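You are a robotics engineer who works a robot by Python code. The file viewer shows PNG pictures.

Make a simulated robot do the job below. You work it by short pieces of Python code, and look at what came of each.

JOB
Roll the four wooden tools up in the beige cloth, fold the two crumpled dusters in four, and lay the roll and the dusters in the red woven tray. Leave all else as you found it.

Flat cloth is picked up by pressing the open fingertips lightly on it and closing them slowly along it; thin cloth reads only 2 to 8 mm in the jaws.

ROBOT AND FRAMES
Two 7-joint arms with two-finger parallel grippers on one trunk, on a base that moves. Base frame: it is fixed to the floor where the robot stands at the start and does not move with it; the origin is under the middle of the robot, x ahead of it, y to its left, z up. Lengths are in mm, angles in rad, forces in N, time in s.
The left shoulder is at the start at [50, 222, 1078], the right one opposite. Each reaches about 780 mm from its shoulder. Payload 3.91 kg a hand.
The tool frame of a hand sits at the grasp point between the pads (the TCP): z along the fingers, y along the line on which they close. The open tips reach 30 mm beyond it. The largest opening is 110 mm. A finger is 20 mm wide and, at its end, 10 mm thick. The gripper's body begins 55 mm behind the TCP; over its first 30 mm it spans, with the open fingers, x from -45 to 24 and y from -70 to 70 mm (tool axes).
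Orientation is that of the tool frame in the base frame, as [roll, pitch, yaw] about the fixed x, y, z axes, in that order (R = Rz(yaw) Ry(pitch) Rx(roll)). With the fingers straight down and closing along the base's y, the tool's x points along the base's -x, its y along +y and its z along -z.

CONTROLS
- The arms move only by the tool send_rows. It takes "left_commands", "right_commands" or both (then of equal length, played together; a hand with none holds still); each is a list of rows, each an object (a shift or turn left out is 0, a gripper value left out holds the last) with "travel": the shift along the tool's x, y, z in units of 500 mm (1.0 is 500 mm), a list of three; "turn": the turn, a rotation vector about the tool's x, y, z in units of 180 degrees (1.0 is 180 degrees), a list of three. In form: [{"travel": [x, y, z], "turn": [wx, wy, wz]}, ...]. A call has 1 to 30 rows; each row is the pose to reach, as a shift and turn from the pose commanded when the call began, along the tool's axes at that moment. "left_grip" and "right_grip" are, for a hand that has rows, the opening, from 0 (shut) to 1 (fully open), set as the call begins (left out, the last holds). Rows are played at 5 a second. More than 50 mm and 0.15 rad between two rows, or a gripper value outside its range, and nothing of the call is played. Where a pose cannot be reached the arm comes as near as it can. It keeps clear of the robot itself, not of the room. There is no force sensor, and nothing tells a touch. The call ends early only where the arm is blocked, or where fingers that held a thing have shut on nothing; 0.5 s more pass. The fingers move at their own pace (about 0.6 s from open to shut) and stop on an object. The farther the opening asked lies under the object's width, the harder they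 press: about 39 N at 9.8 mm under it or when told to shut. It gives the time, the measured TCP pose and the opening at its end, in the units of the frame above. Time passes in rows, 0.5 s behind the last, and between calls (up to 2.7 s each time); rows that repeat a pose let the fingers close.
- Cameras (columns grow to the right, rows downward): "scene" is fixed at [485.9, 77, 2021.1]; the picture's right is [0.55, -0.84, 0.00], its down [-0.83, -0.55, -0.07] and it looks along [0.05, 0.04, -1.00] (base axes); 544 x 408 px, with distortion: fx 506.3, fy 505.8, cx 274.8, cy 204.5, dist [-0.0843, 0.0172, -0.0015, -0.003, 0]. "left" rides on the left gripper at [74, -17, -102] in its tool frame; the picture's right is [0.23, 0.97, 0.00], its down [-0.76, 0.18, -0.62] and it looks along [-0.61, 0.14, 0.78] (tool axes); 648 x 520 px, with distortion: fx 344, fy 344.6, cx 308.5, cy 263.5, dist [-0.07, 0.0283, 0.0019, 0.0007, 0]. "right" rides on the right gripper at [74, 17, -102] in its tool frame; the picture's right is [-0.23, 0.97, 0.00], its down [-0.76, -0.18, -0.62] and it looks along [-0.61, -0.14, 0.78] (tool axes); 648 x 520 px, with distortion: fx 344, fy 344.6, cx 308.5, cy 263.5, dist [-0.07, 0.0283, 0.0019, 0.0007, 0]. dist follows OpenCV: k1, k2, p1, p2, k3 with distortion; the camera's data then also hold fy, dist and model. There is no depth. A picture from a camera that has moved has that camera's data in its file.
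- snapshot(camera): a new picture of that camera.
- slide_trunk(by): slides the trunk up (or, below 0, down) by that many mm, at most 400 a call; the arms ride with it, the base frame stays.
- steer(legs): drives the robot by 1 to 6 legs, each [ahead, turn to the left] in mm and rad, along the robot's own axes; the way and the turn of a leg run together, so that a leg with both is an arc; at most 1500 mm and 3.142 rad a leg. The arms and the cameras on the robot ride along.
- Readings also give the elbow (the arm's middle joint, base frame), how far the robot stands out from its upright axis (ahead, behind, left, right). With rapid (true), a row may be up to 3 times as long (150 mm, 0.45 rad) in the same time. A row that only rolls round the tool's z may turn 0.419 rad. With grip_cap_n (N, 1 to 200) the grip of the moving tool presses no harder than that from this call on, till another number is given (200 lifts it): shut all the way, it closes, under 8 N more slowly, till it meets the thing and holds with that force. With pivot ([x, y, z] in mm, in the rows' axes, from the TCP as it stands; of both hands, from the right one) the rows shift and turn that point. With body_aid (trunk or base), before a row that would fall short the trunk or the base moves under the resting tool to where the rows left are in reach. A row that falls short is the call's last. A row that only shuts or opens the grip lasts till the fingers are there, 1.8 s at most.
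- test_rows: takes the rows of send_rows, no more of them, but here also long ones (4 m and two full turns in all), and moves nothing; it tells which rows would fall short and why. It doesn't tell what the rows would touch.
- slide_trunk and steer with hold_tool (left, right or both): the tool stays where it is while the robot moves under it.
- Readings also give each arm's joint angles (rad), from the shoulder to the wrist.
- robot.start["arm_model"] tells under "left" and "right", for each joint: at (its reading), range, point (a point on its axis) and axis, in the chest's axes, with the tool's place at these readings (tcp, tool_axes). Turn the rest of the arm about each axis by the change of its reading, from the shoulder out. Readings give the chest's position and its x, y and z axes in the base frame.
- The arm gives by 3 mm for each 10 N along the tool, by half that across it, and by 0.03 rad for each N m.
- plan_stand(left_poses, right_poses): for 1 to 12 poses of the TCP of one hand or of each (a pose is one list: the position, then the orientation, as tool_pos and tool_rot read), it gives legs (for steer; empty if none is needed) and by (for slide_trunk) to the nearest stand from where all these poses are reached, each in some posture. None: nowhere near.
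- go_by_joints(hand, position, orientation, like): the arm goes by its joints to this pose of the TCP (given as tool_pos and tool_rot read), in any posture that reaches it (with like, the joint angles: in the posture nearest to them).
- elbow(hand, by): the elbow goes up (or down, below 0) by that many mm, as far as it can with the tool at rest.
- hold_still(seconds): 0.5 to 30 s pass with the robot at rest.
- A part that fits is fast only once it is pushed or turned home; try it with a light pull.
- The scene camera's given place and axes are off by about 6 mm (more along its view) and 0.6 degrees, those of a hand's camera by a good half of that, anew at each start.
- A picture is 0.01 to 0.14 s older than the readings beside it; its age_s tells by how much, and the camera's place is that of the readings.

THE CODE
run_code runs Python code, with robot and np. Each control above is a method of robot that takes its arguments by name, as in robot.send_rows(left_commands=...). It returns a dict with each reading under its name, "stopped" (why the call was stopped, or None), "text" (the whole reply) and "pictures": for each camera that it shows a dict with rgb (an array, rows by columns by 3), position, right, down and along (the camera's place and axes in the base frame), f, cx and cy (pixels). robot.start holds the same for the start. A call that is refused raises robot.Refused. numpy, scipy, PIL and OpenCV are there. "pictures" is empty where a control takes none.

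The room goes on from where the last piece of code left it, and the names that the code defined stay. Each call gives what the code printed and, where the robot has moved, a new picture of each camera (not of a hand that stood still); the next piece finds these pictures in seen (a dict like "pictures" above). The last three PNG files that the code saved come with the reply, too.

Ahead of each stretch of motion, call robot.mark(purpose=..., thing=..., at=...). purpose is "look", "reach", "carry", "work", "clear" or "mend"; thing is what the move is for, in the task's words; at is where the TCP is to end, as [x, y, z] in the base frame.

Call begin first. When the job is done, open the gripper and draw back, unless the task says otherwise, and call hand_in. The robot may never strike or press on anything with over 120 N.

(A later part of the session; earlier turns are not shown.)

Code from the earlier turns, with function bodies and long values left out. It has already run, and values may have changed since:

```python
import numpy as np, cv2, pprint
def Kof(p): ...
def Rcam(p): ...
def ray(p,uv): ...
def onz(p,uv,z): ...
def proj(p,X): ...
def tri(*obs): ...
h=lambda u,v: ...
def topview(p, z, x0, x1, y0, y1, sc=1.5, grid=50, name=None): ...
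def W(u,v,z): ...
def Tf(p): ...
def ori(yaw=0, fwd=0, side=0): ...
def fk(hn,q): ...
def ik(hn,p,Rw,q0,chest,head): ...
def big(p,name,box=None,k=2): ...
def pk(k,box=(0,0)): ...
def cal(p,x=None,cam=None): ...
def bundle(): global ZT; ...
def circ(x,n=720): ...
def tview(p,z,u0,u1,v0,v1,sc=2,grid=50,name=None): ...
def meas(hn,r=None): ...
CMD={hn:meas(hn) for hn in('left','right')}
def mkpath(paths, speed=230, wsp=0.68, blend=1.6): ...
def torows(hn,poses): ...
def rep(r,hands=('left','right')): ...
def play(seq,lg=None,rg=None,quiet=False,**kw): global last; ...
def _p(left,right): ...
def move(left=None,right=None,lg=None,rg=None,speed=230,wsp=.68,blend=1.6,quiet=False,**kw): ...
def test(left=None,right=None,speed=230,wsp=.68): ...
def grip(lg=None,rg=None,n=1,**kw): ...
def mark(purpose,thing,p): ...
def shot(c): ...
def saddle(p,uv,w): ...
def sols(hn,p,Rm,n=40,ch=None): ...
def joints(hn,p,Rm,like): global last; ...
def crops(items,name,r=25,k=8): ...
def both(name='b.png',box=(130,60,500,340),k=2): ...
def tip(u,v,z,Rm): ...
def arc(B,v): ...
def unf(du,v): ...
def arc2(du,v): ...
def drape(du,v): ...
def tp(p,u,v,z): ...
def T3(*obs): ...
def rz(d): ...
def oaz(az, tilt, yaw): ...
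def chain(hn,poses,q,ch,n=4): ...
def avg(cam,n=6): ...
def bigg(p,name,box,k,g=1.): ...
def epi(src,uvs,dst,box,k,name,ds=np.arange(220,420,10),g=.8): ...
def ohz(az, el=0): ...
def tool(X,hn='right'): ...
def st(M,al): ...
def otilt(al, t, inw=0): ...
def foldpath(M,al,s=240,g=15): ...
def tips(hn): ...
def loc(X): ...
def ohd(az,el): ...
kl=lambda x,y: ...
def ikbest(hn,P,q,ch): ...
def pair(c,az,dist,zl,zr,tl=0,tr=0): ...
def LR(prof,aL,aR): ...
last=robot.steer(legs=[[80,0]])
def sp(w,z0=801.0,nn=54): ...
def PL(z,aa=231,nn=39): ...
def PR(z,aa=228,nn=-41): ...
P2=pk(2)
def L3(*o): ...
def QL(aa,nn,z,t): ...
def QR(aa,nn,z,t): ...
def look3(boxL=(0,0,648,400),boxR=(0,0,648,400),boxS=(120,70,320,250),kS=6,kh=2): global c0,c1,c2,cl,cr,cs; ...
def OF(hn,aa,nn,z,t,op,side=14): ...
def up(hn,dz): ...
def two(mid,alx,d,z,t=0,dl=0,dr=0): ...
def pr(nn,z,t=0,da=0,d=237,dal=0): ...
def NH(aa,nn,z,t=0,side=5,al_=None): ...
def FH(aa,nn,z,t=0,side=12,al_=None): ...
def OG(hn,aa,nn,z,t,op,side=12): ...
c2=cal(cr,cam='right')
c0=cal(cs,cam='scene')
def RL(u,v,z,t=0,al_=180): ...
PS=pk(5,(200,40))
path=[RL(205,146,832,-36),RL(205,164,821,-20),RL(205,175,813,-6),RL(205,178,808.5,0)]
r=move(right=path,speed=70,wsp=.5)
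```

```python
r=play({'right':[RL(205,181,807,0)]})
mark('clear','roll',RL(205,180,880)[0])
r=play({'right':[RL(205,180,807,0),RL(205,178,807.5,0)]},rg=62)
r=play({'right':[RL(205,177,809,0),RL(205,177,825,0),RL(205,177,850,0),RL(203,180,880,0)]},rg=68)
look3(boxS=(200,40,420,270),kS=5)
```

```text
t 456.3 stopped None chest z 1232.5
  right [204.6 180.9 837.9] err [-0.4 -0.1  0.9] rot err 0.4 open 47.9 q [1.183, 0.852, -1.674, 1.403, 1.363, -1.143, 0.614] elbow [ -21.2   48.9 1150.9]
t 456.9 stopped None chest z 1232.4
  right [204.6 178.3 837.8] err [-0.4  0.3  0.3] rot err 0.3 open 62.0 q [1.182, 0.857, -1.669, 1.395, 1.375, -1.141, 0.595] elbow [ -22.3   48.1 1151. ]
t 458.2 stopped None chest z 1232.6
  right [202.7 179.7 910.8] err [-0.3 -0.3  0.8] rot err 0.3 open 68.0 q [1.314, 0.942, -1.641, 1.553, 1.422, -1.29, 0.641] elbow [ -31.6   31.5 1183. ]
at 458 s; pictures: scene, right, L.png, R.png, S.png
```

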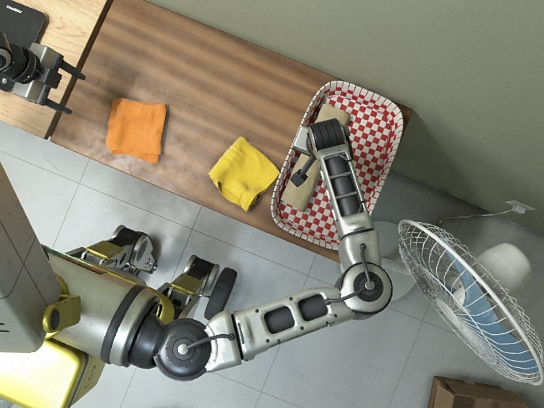

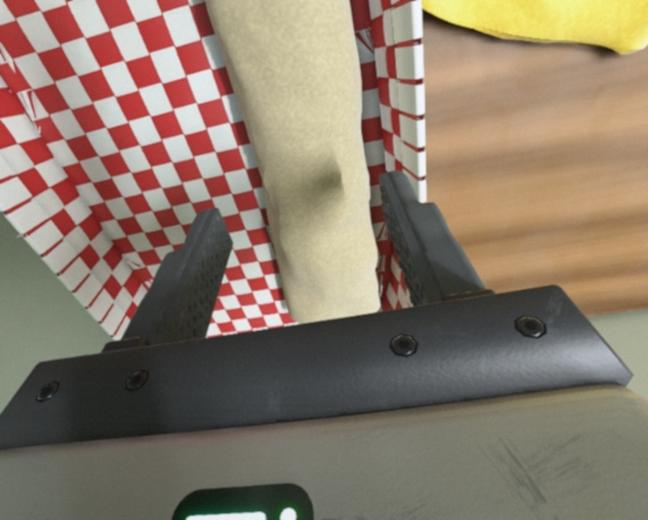

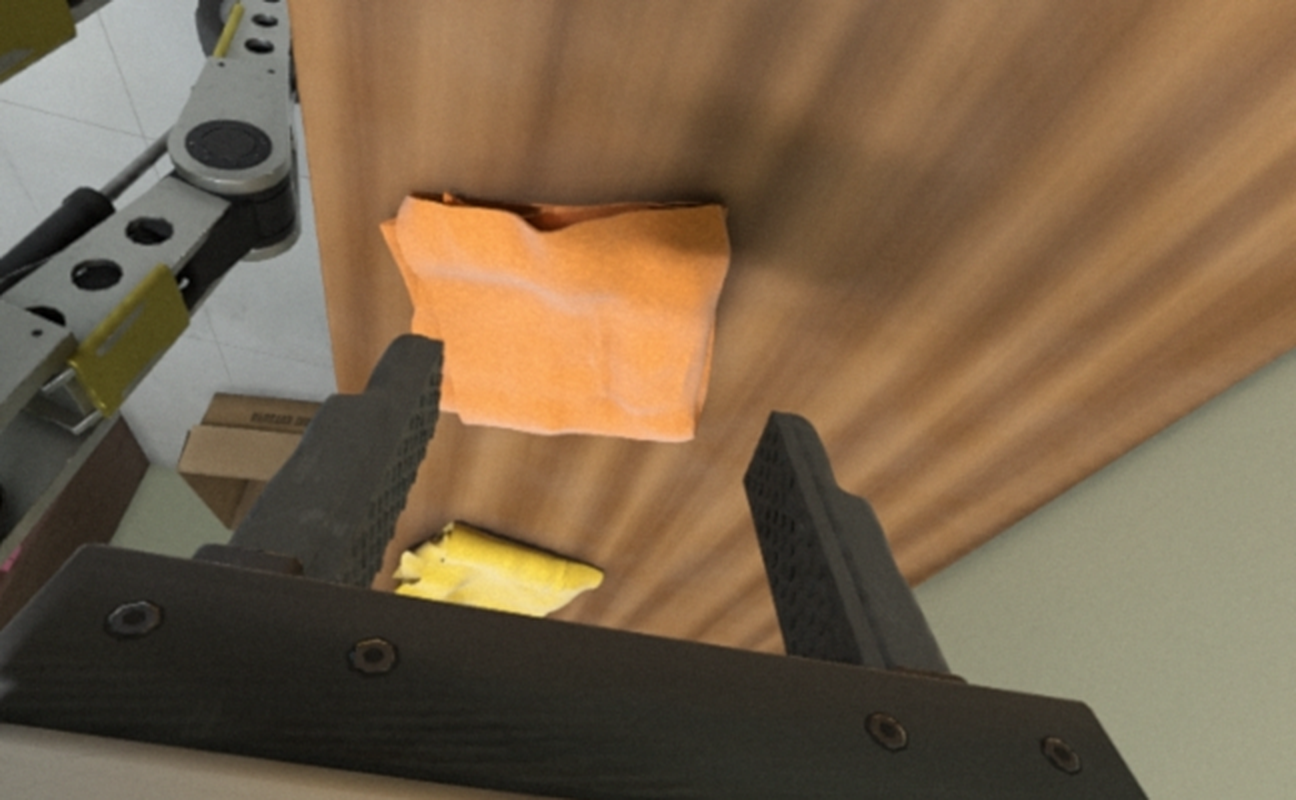

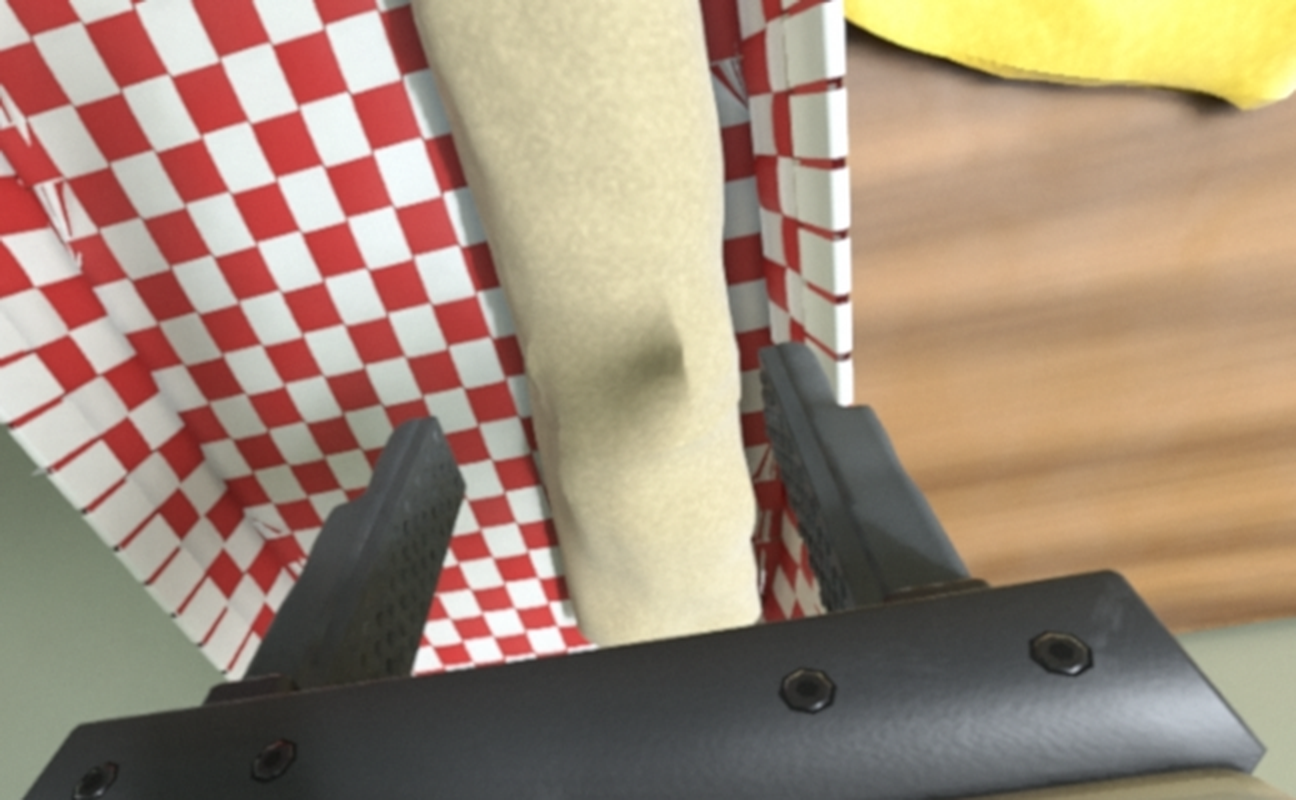

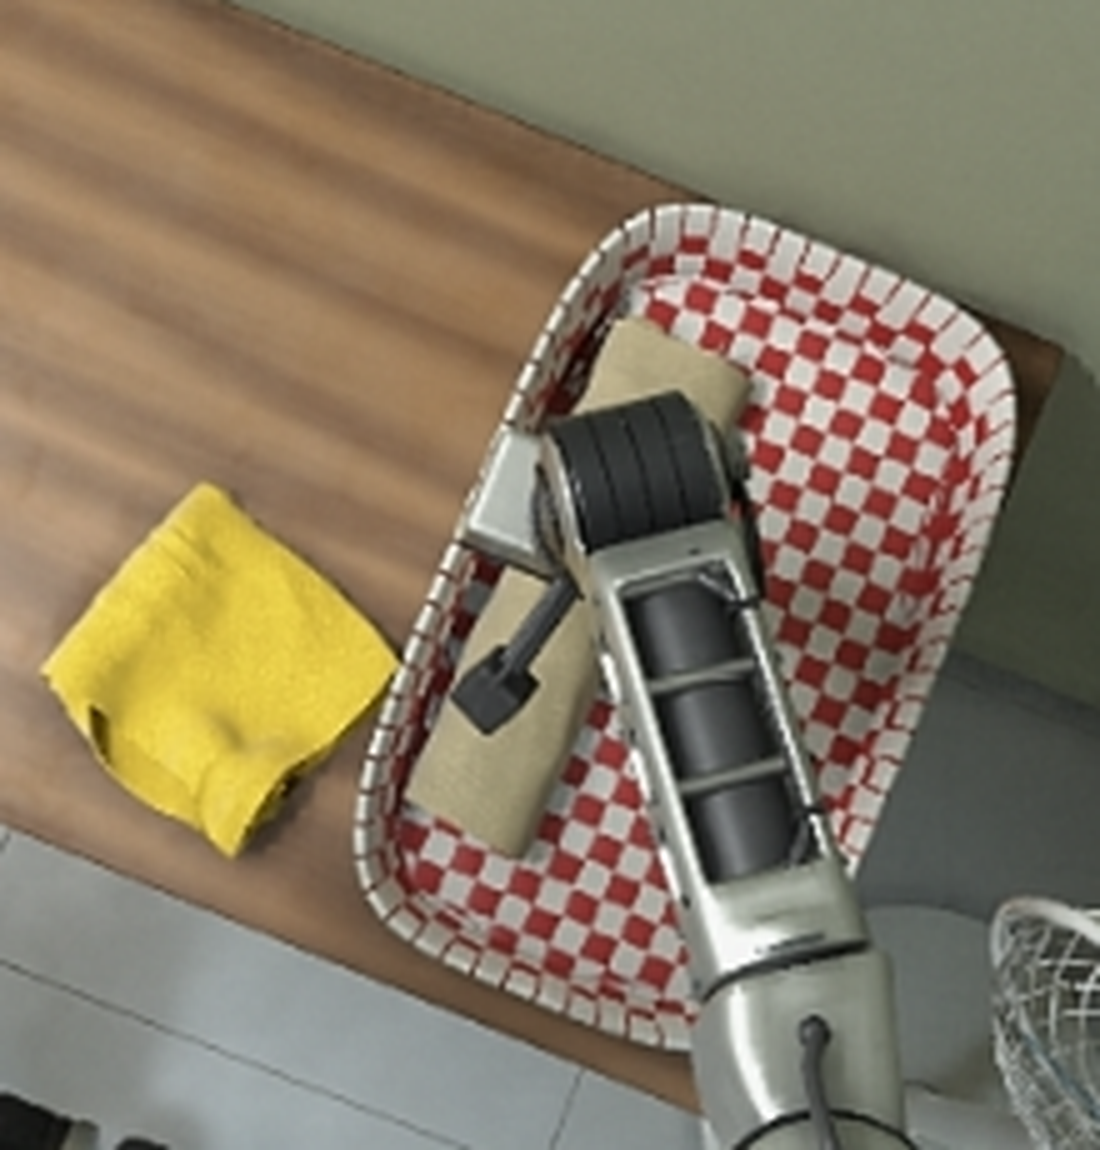

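```python
cs=avg('scene',8); c0=cal(cs,cam='scene')
bigg(cs,'F.png',(380,200,544,408),5)
E1=Tf(onz(c0,(400,224),985)); E2=Tf(onz(c0,(539,384),985)); print(E1,E2,np.linalg.norm(E1-E2))
Cf=(E1+E2)/2; print('centre',Cf)
for z in (985,1100,1190): print(z,Tf(onz(c0,(478,285),z)),Tf(onz(c0,(445,330),z)))
for nm,q in (('spine near',(42,670)),('spine far',(205,482)),('spine mid',(120,575)),('hem far',(400,665)),('hem near',(233,858))):
    print(nm,Tf(onz(c0,PS(*q),812)))
for q in [(755,385),(720,470),(600,690),(525,855)]: print('roll right',Tf(onz(c0,PS(*q),825)))
```

```text
[115.7 -34.6 985. ] [ -84.6 -435.4  985. ] 448.0679449345246
centre [  15.6 -235.   985. ]
985 [  59.6 -234.3  985. ] [ -52.3 -203.4  985. ]
1100 [  53.  -186.2 1100. ] [ -46.5 -158.8 1100. ]
1190 [  47.8 -148.5 1190. ] [ -42.  -123.8 1190. ]
spine near [ 73.1 400.4 812. ]
spine far [187.3 362.7 812. ]
spine mid [129.9 383.3 812. ]
hem far [140.4 241.9 812. ]
hem near [ 24.1 280.9 812. ]
roll right [329.4 134.2 825. ]
roll right [284.4 134.7 825. ]
roll right [163.9 148.7 825. ]
roll right [ 77.4 152.4 825. ]
at 458 s; pictures: F.png
```

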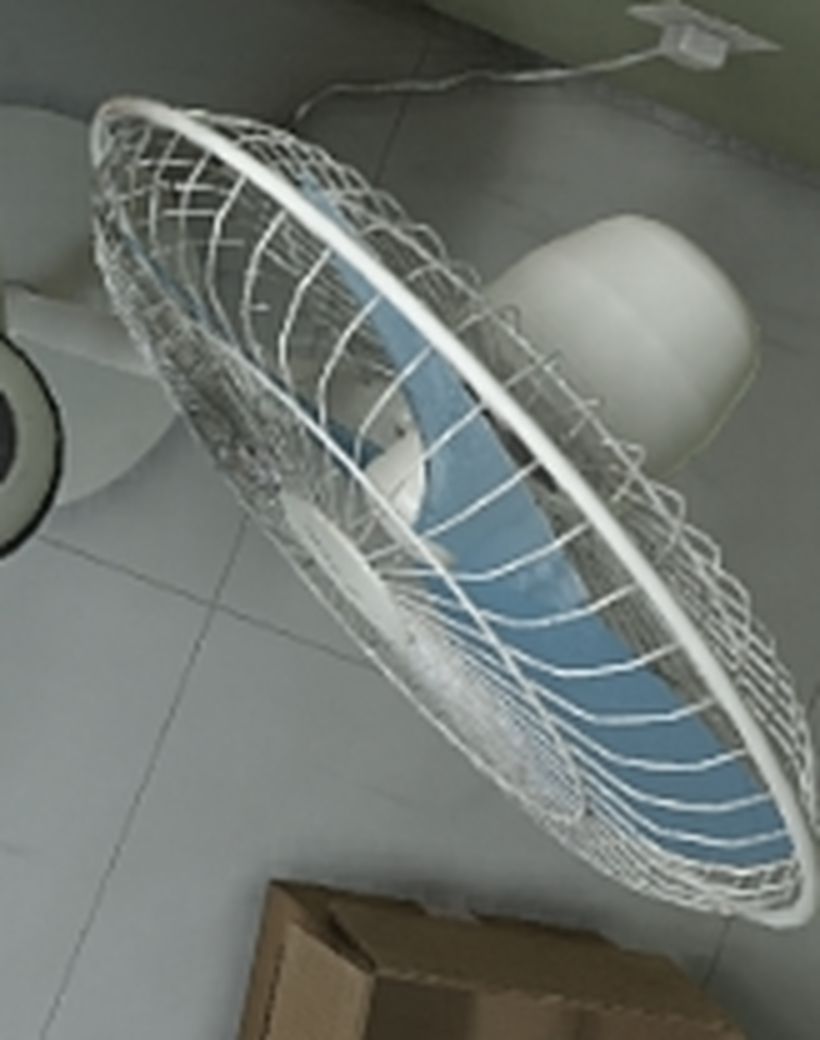

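```python
def fanclr(X):
    X=np.array(X,float)-np.array([16,-235,985]); h=X@np.array([.447,.895,0]); nn=X@np.array([-.895,.447,0]); rad=np.hypot(h,X[2])
    depth=np.clip(75*(1-(min(rad,224)/224)**4),12,75)
    return float(np.hypot(max(rad-224,0),max(nn-depth,0)))
def armclr():
    e=Tf(last['right_elbow'] if 'right_elbow' in last else [0,0,0]); return e
print([k for k in last.keys()])
gY=np.array([np.cos(np.radians(72)),np.sin(np.radians(72)),0]); SY=np.array([130,382,0.])
oY=otilt(162,0,0)
XY=SY-11*gY
path=[RL(180,260,895,0,172),tip(XY[0],XY[1],880,oY),tip(XY[0],XY[1],845,oY)]
r=test(right=path); print(r['text'][:200]); assert 'every row is in reach' in r['text']
mark('reach','yellow duster',tip(XY[0],XY[1],805,oY)[0])
r=move(right=path,rg=48,speed=180)
look3(boxS=(200,40,420,270),kS=5)
```

```text
['stopped', 'text', 't', 'left_tool_pos', 'left_tool_rot', 'left_opening', 'left_joint angles', 'left_elbow', 'right_tool_pos', 'right_tool_rot', 'right_opening', 'right_joint angles', 'right_elbow', "right joints allow a turn about the tool's z of", 'trunk travel left (down, up)', 'robot x, y, heading', 'stands out', 'chest position', 'chest axes', 'pictures']
7 rows: every row is in reach
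every row is in reach
t 460.6 stopped None chest z 1232.4
  right [125.5 371.8 875.6] err [-1.1  0.3  0.6] rot err 0.2 open 48.4 q [1.22, 0.588, -1.702, 1.801, 1.201, -1.33, 1.587] elbow [  26.4  111.  1141. ]
at 461 s; pictures: scene, right, L.png, R.png, S.png
```

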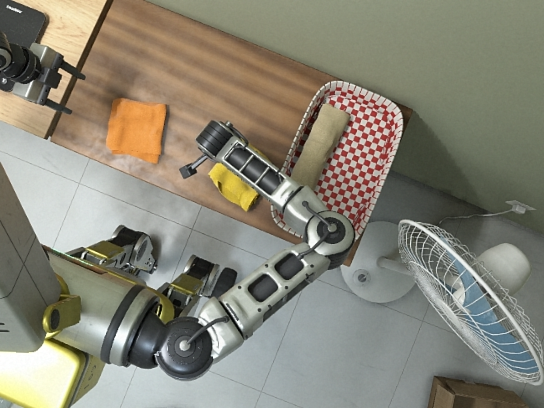

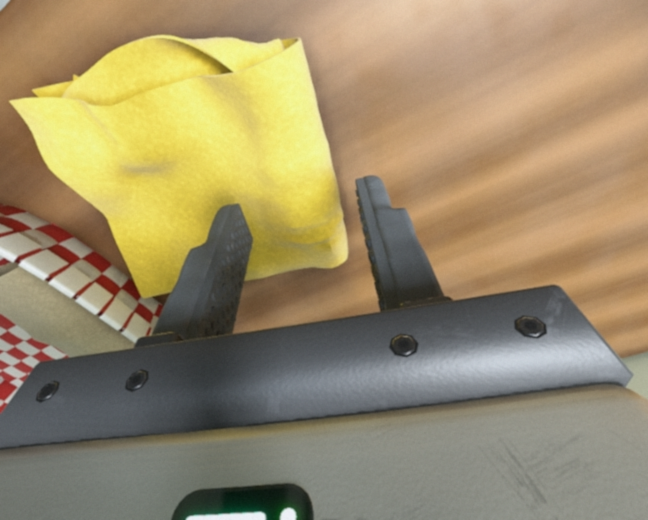

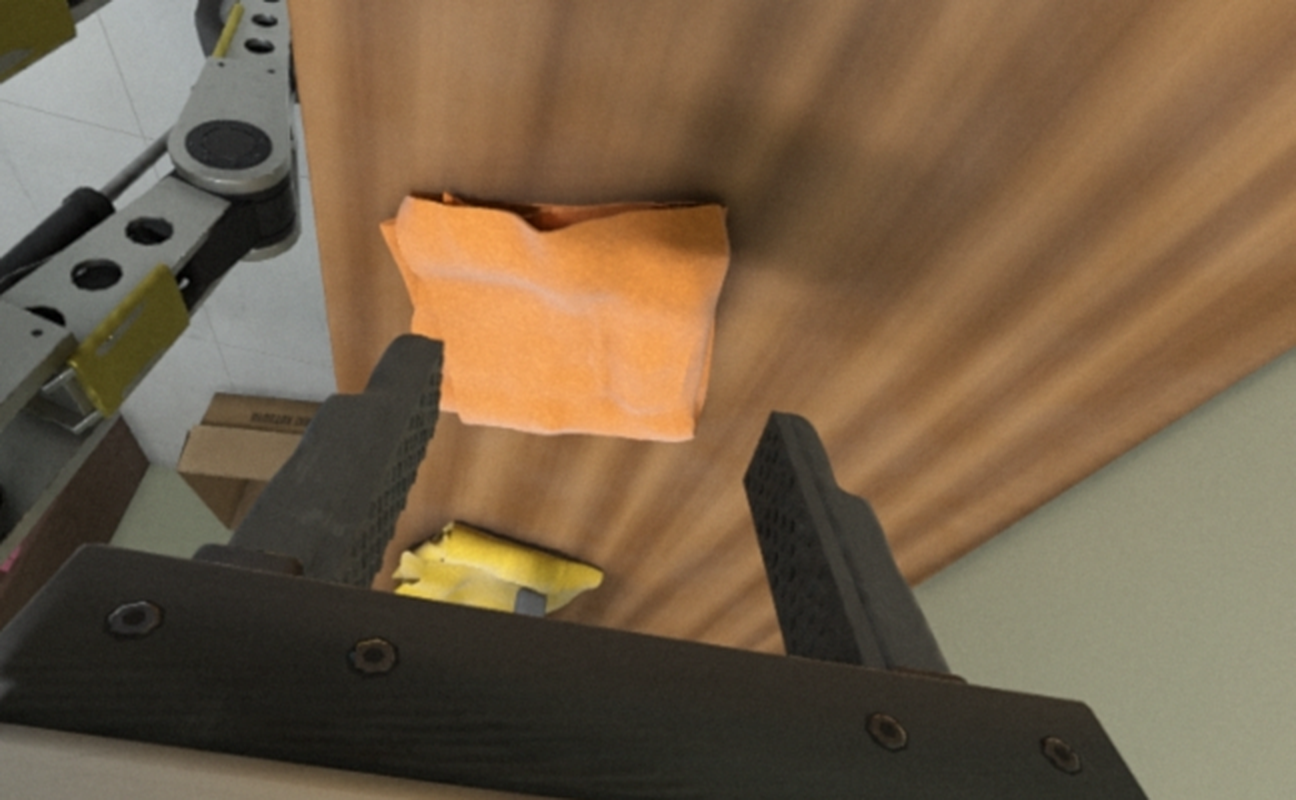

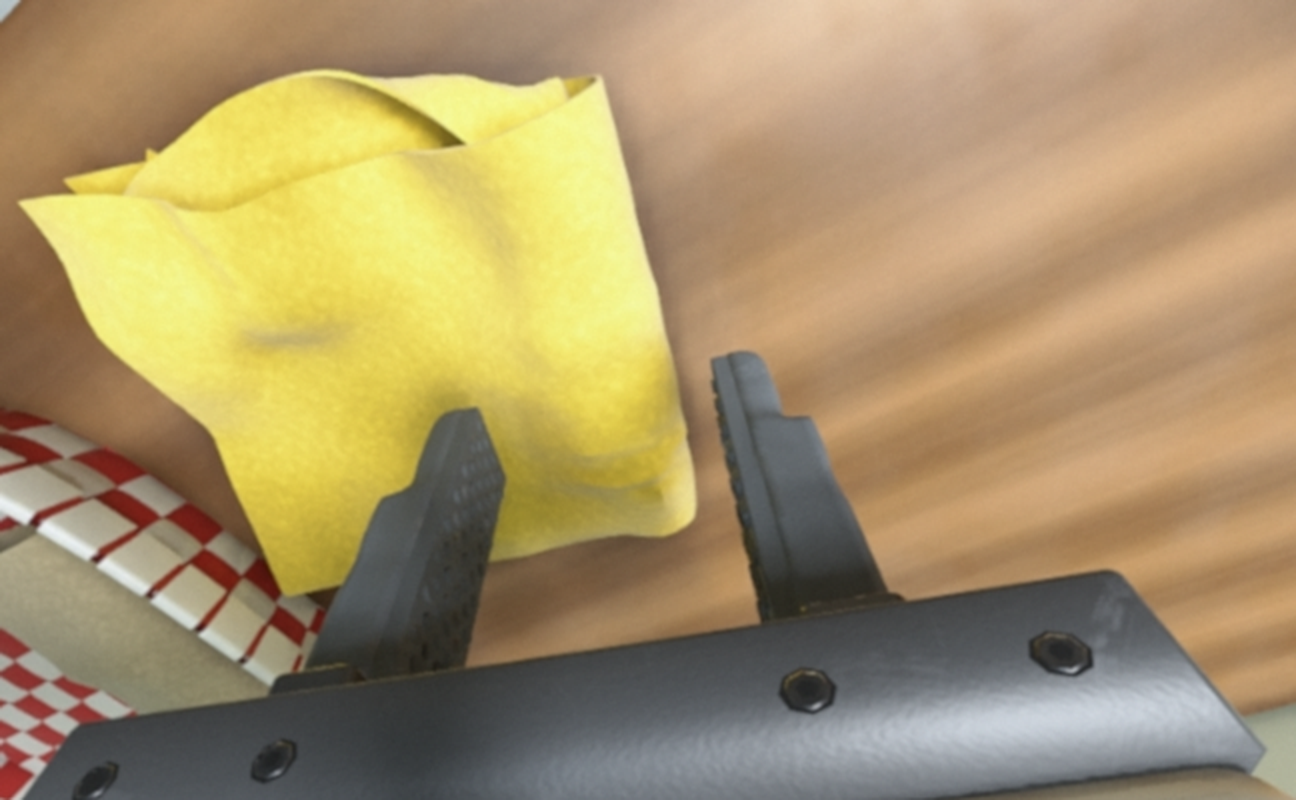

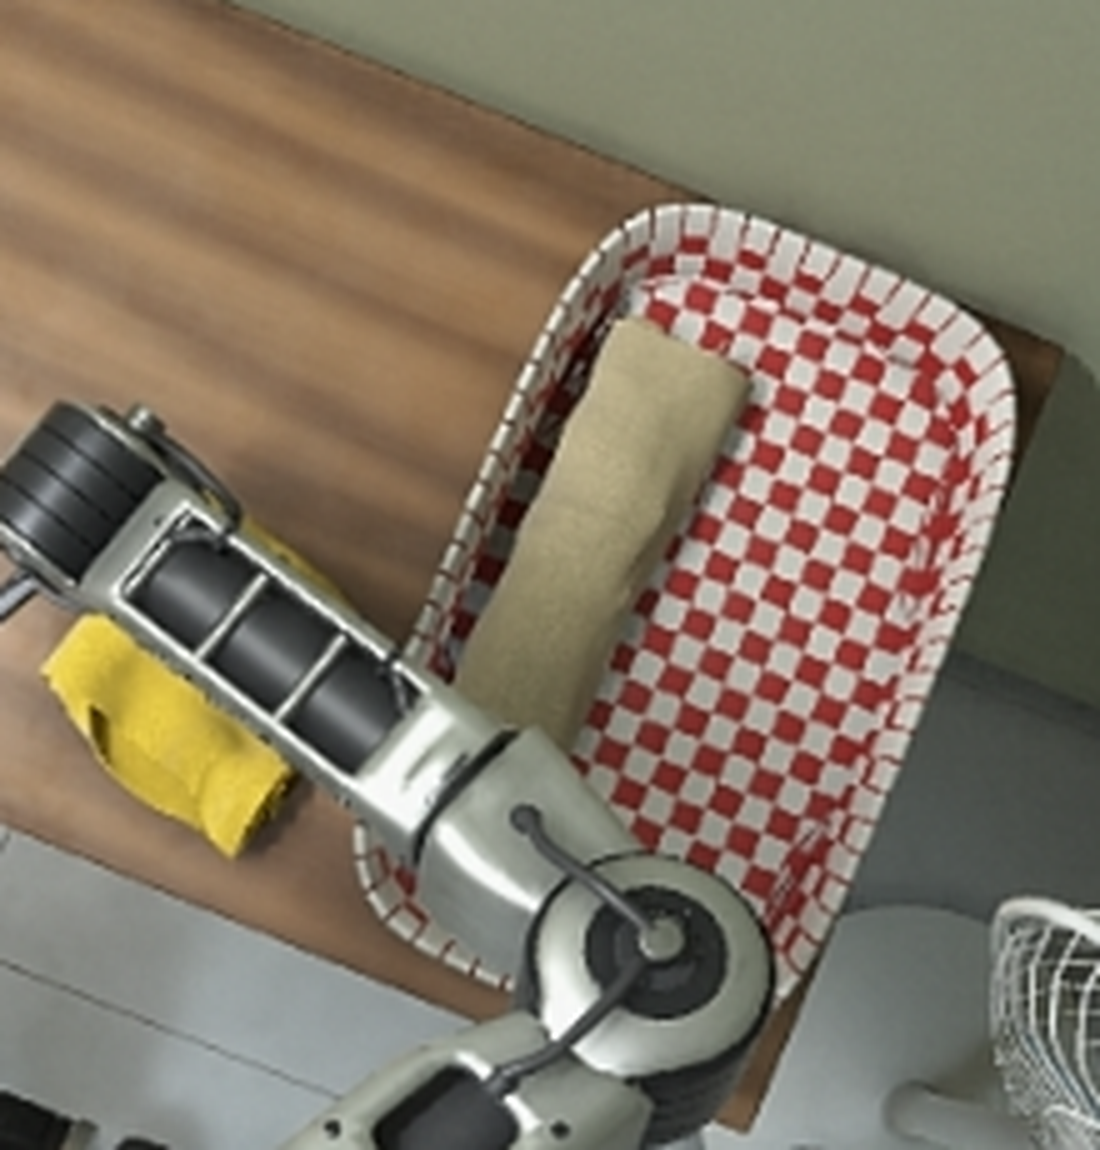

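```python
for q in [(600,77),(640,230),(670,350),(695,500)]:
    X=Tf(onz(c2,P2(*q),813)); print(X,(X-XY)@gY)
oY3=otilt(162,-2.5,0)
r=move(right=[tip(XY[0]+1,XY[1],815,oY3),tip(XY[0]+1,XY[1],804.5,oY3)],speed=60)
cr=avg('right',2); bigg(cr,'R.png',(0,0,648,400),2)
```

```text
[ 72.2 402.3 813. ] 12.458760956137525
[102.5 394.4 813. ] 14.322804121429938
[131.8 386.5 813. ] 15.866510995779352
[177.  370.9 813. ] 14.915996664272264
t 462.0 stopped None chest z 1232.8
  right [127.2 372.8 835.2] err [-0.8  0.   0.7] rot err 0.2 open 48.4 q [1.171, 0.52, -1.756, 1.679, 1.166, -1.288, 1.567] elbow [  29.8  128.7 1125. ]
at 462 s; pictures: scene, right, R.png
```

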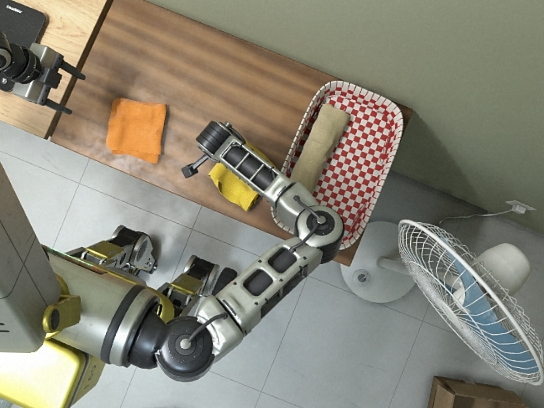

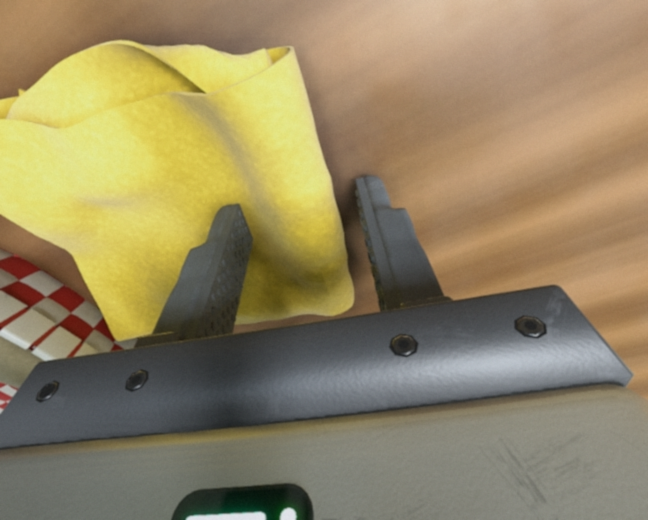

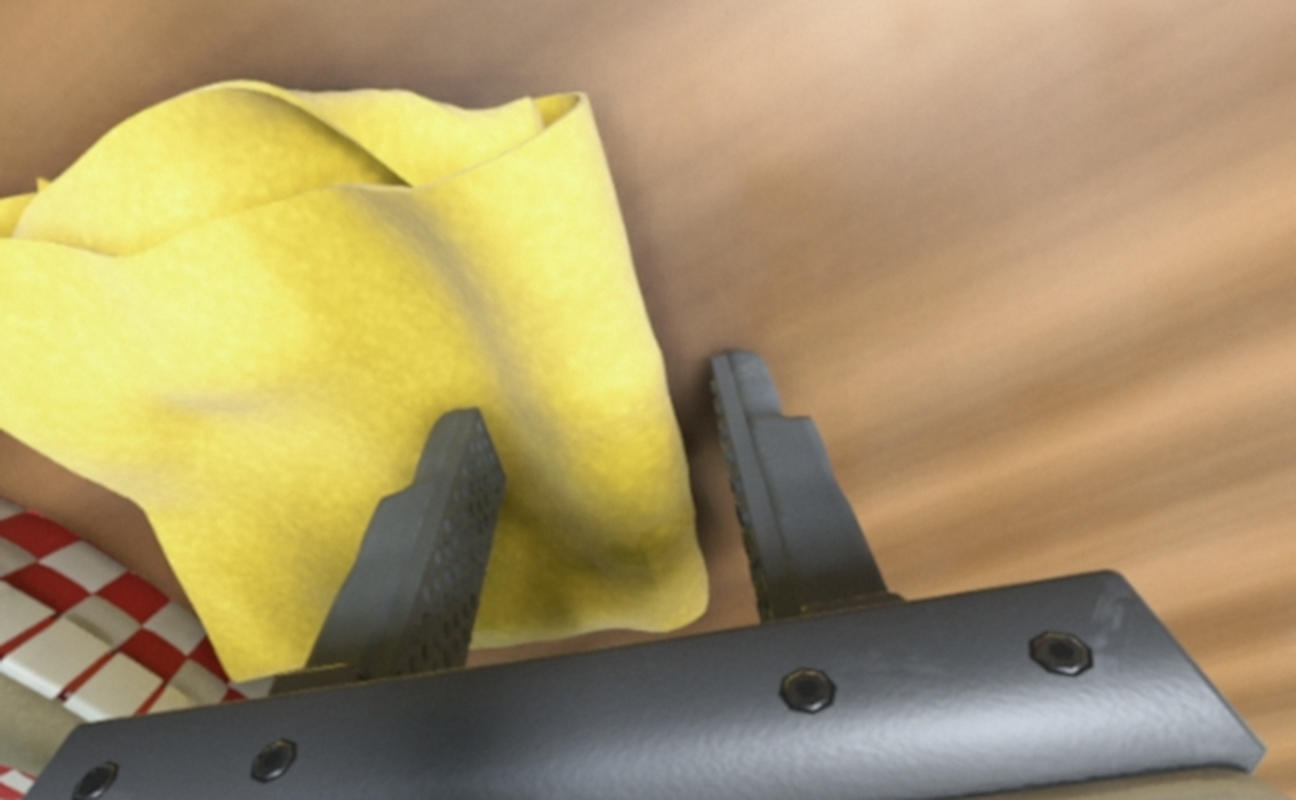

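```python
X0=XY+np.array([1,0,0])
rows=[tip(*(X0-gY*min(2.9*(i+1),20))[:2],804.5+.06*i,oY3) for i in range(9)]
mark('work','yellow duster',rows[-1][0])
r=play({'right':rows},rg=0,grip_cap_n=12)
cr=avg('right',2); bigg(cr,'R.png',(0,0,648,400),2)
```

```text
t 464.3 stopped None chest z 1232.8
  right [121.4 353.5 835.6] err [-0.5 -0.2  0.6] rot err 0.3 open 15.6 q [1.168, 0.588, -1.759, 1.73, 1.154, -1.276, 1.555] elbow [  20.4  111.2 1128. ]
at 464 s; pictures: scene, right, R.png
```

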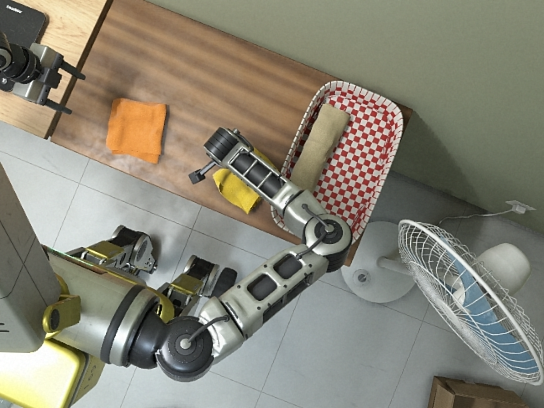

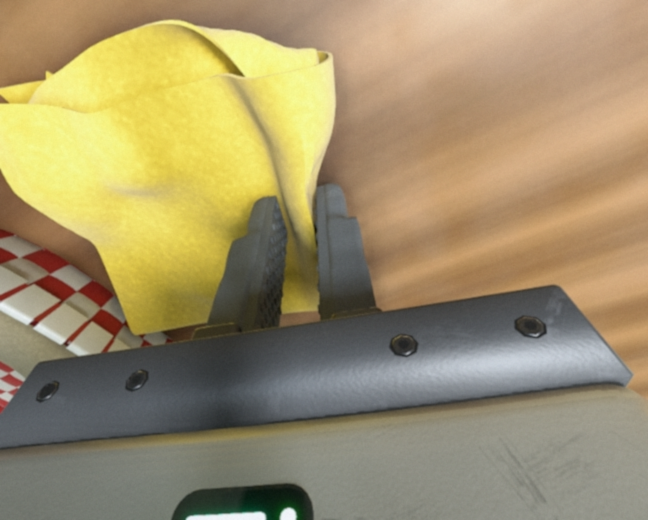

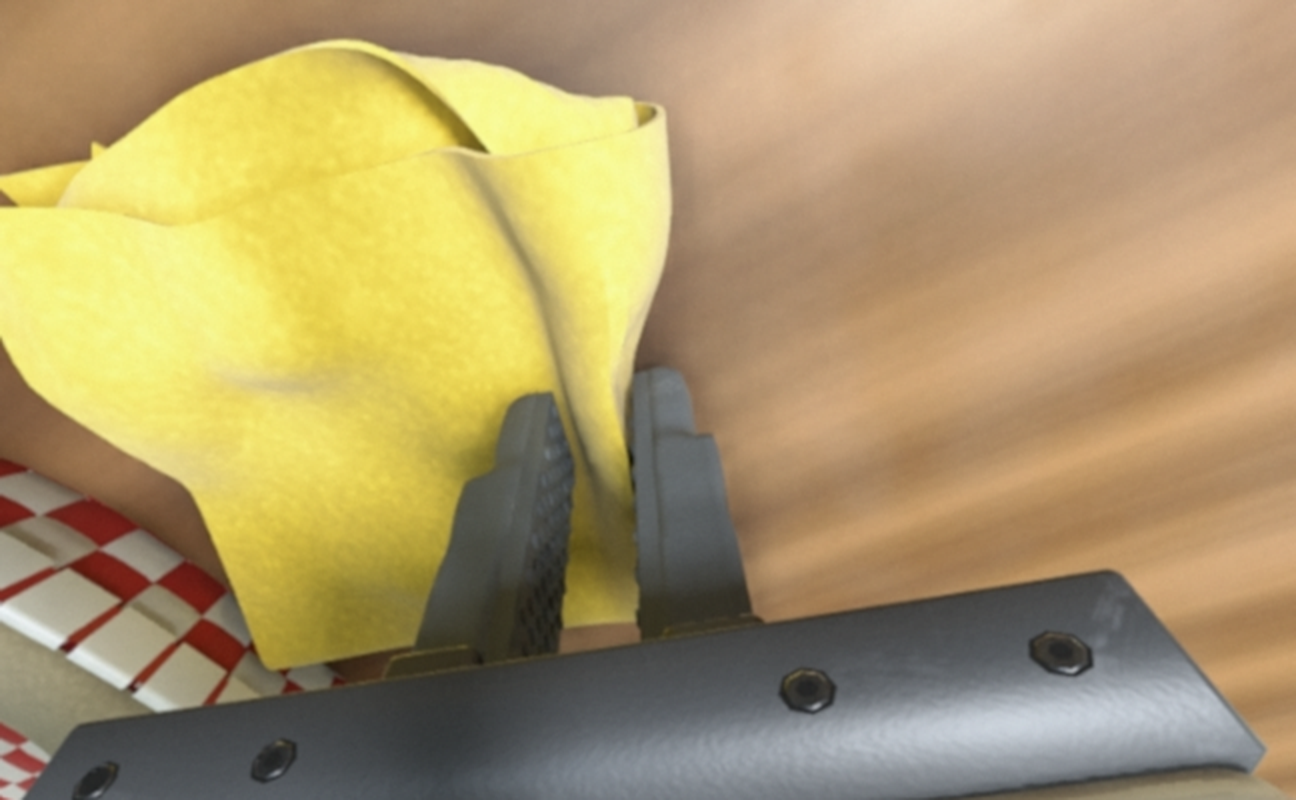

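```python
r=grip(rg=0,grip_cap_n=12,n=1)
cr=avg('right',2); bigg(cr,'R.png',(130,0,450,330),4)
```

```text
t 464.8 stopped None chest z 1232.8
  right [121.5 353.6 835.7] err [-0.4 -0.1  0.7] rot err 0.3 open 4.9 q [1.168, 0.588, -1.758, 1.73, 1.154, -1.276, 1.555] elbow [  20.4  111.2 1128. ]
at 465 s; pictures: scene, right, R.png
```

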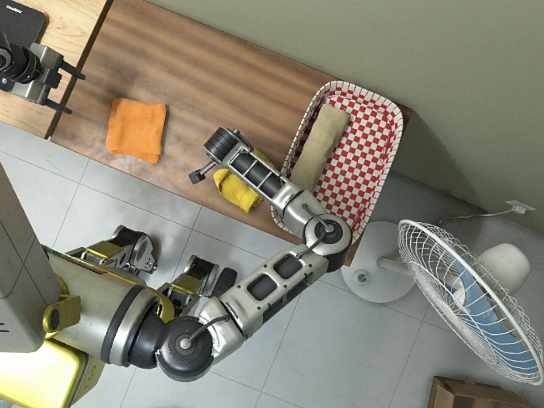

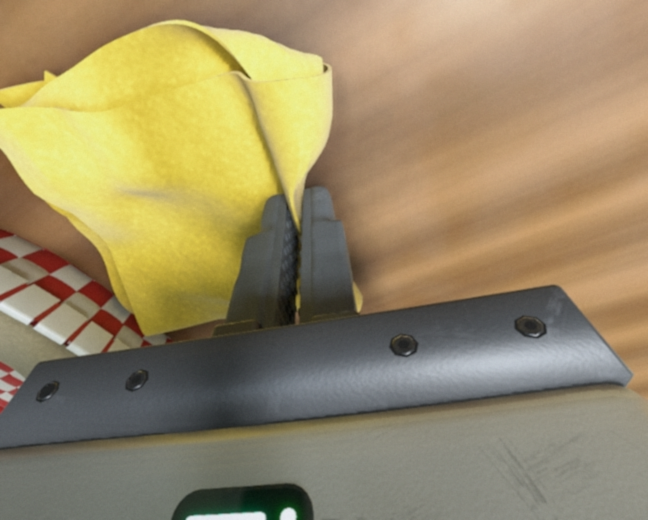

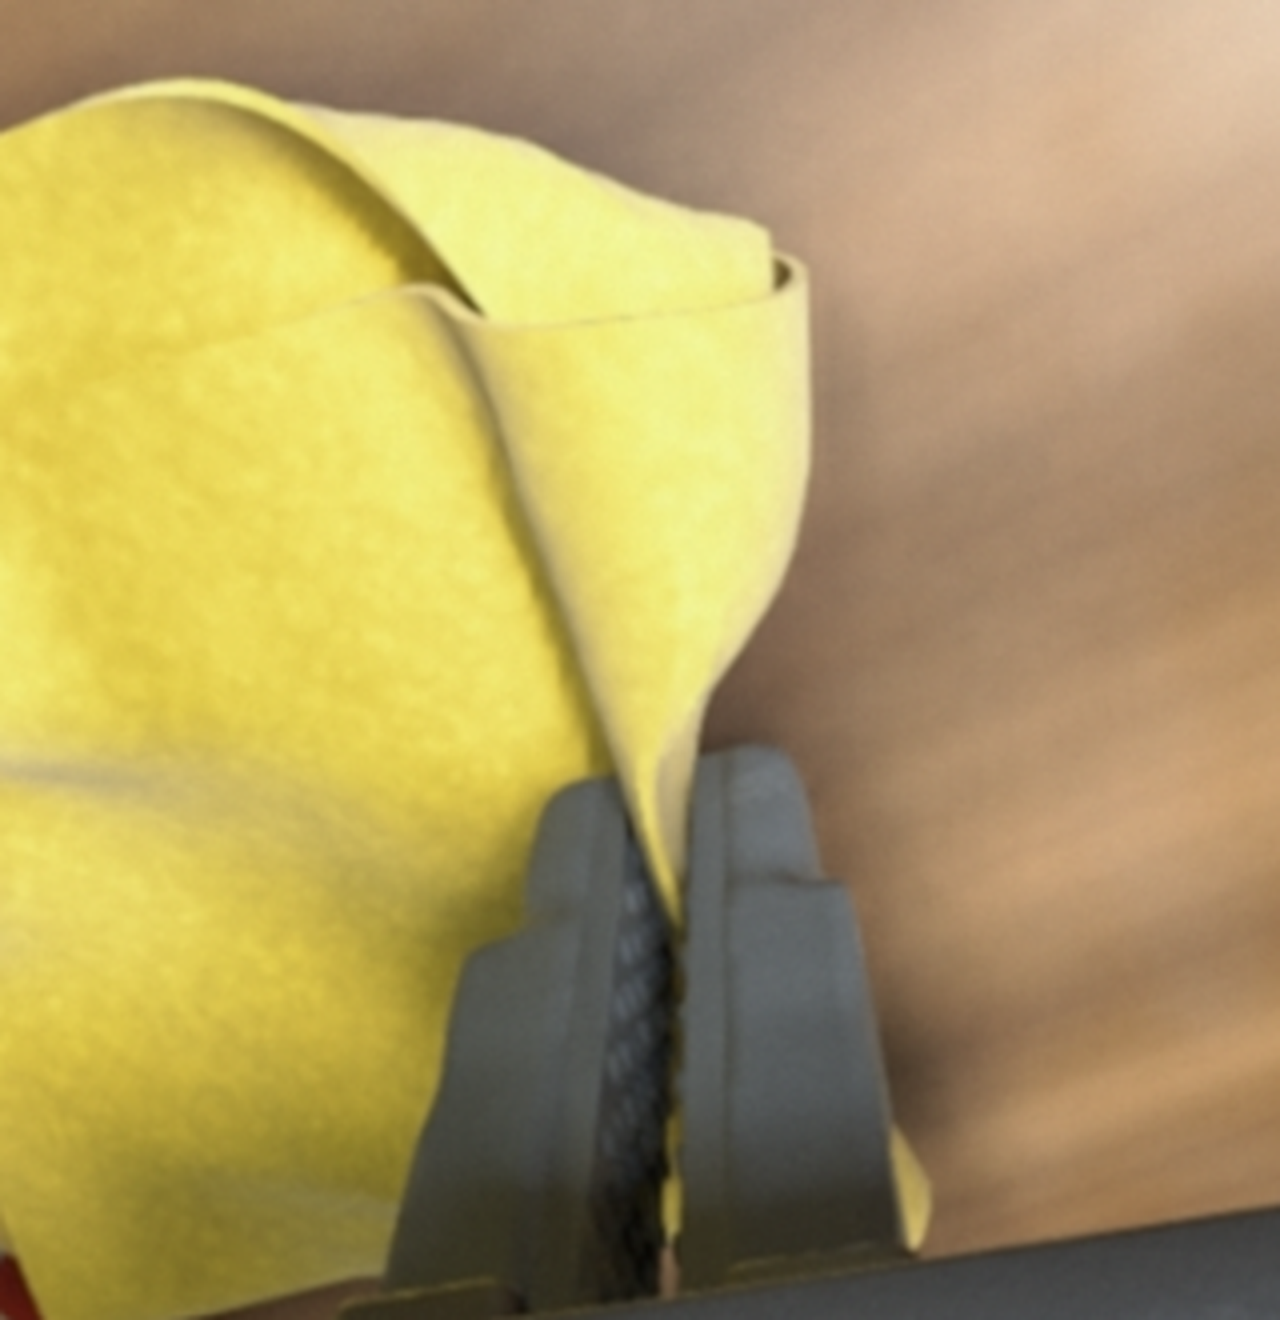

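```python
path=[tip(118,345,860,oY),tip(114,332,960,otilt(155,0,0)),tip(100,230,995,otilt(125,-3,0)),tip(72,110,985,otilt(95,-8,0)),tip(66,85,950,otilt(90,-10,0))]
r=test(right=path); print(r['text'][:300]); assert 'every row is in reach' in r['text']
mark('carry','yellow duster',tip(155,84,815,otilt(90,-25,0))[0])
r=move(right=path,speed=160)
def clr():
    e=Tf(last['right_elbow']); w=Tf(CMD['right'][0]-190*CMD['right'][1][:,2])
    print('fan clearance to axis: elbow, forearm, wrist',[round(fanclr(e+(w-e)*s)) for s in (0,.33,.66,1)])
clr()
look3(boxR=(0,0,648,400),boxS=(230,60,450,290),kS=5)
```

```text
14 rows: every row is in reach
every row is in reach
t 468.6 stopped None chest z 1231.5
  right [ 70.   84.6 980. ] err [-1.2 -0.4  0.5] rot err 0.3 open 4.6 q [1.37, 1.433, -1.571, 1.92, 1.555, -1.55, 2.056] elbow [-155.9  -32.1 1219. ]
fan clearance to axis: elbow, forearm, wrist [235, 182, 149, 158]
at 469 s; pictures: scene, right, L.png, R.png, S.png
```

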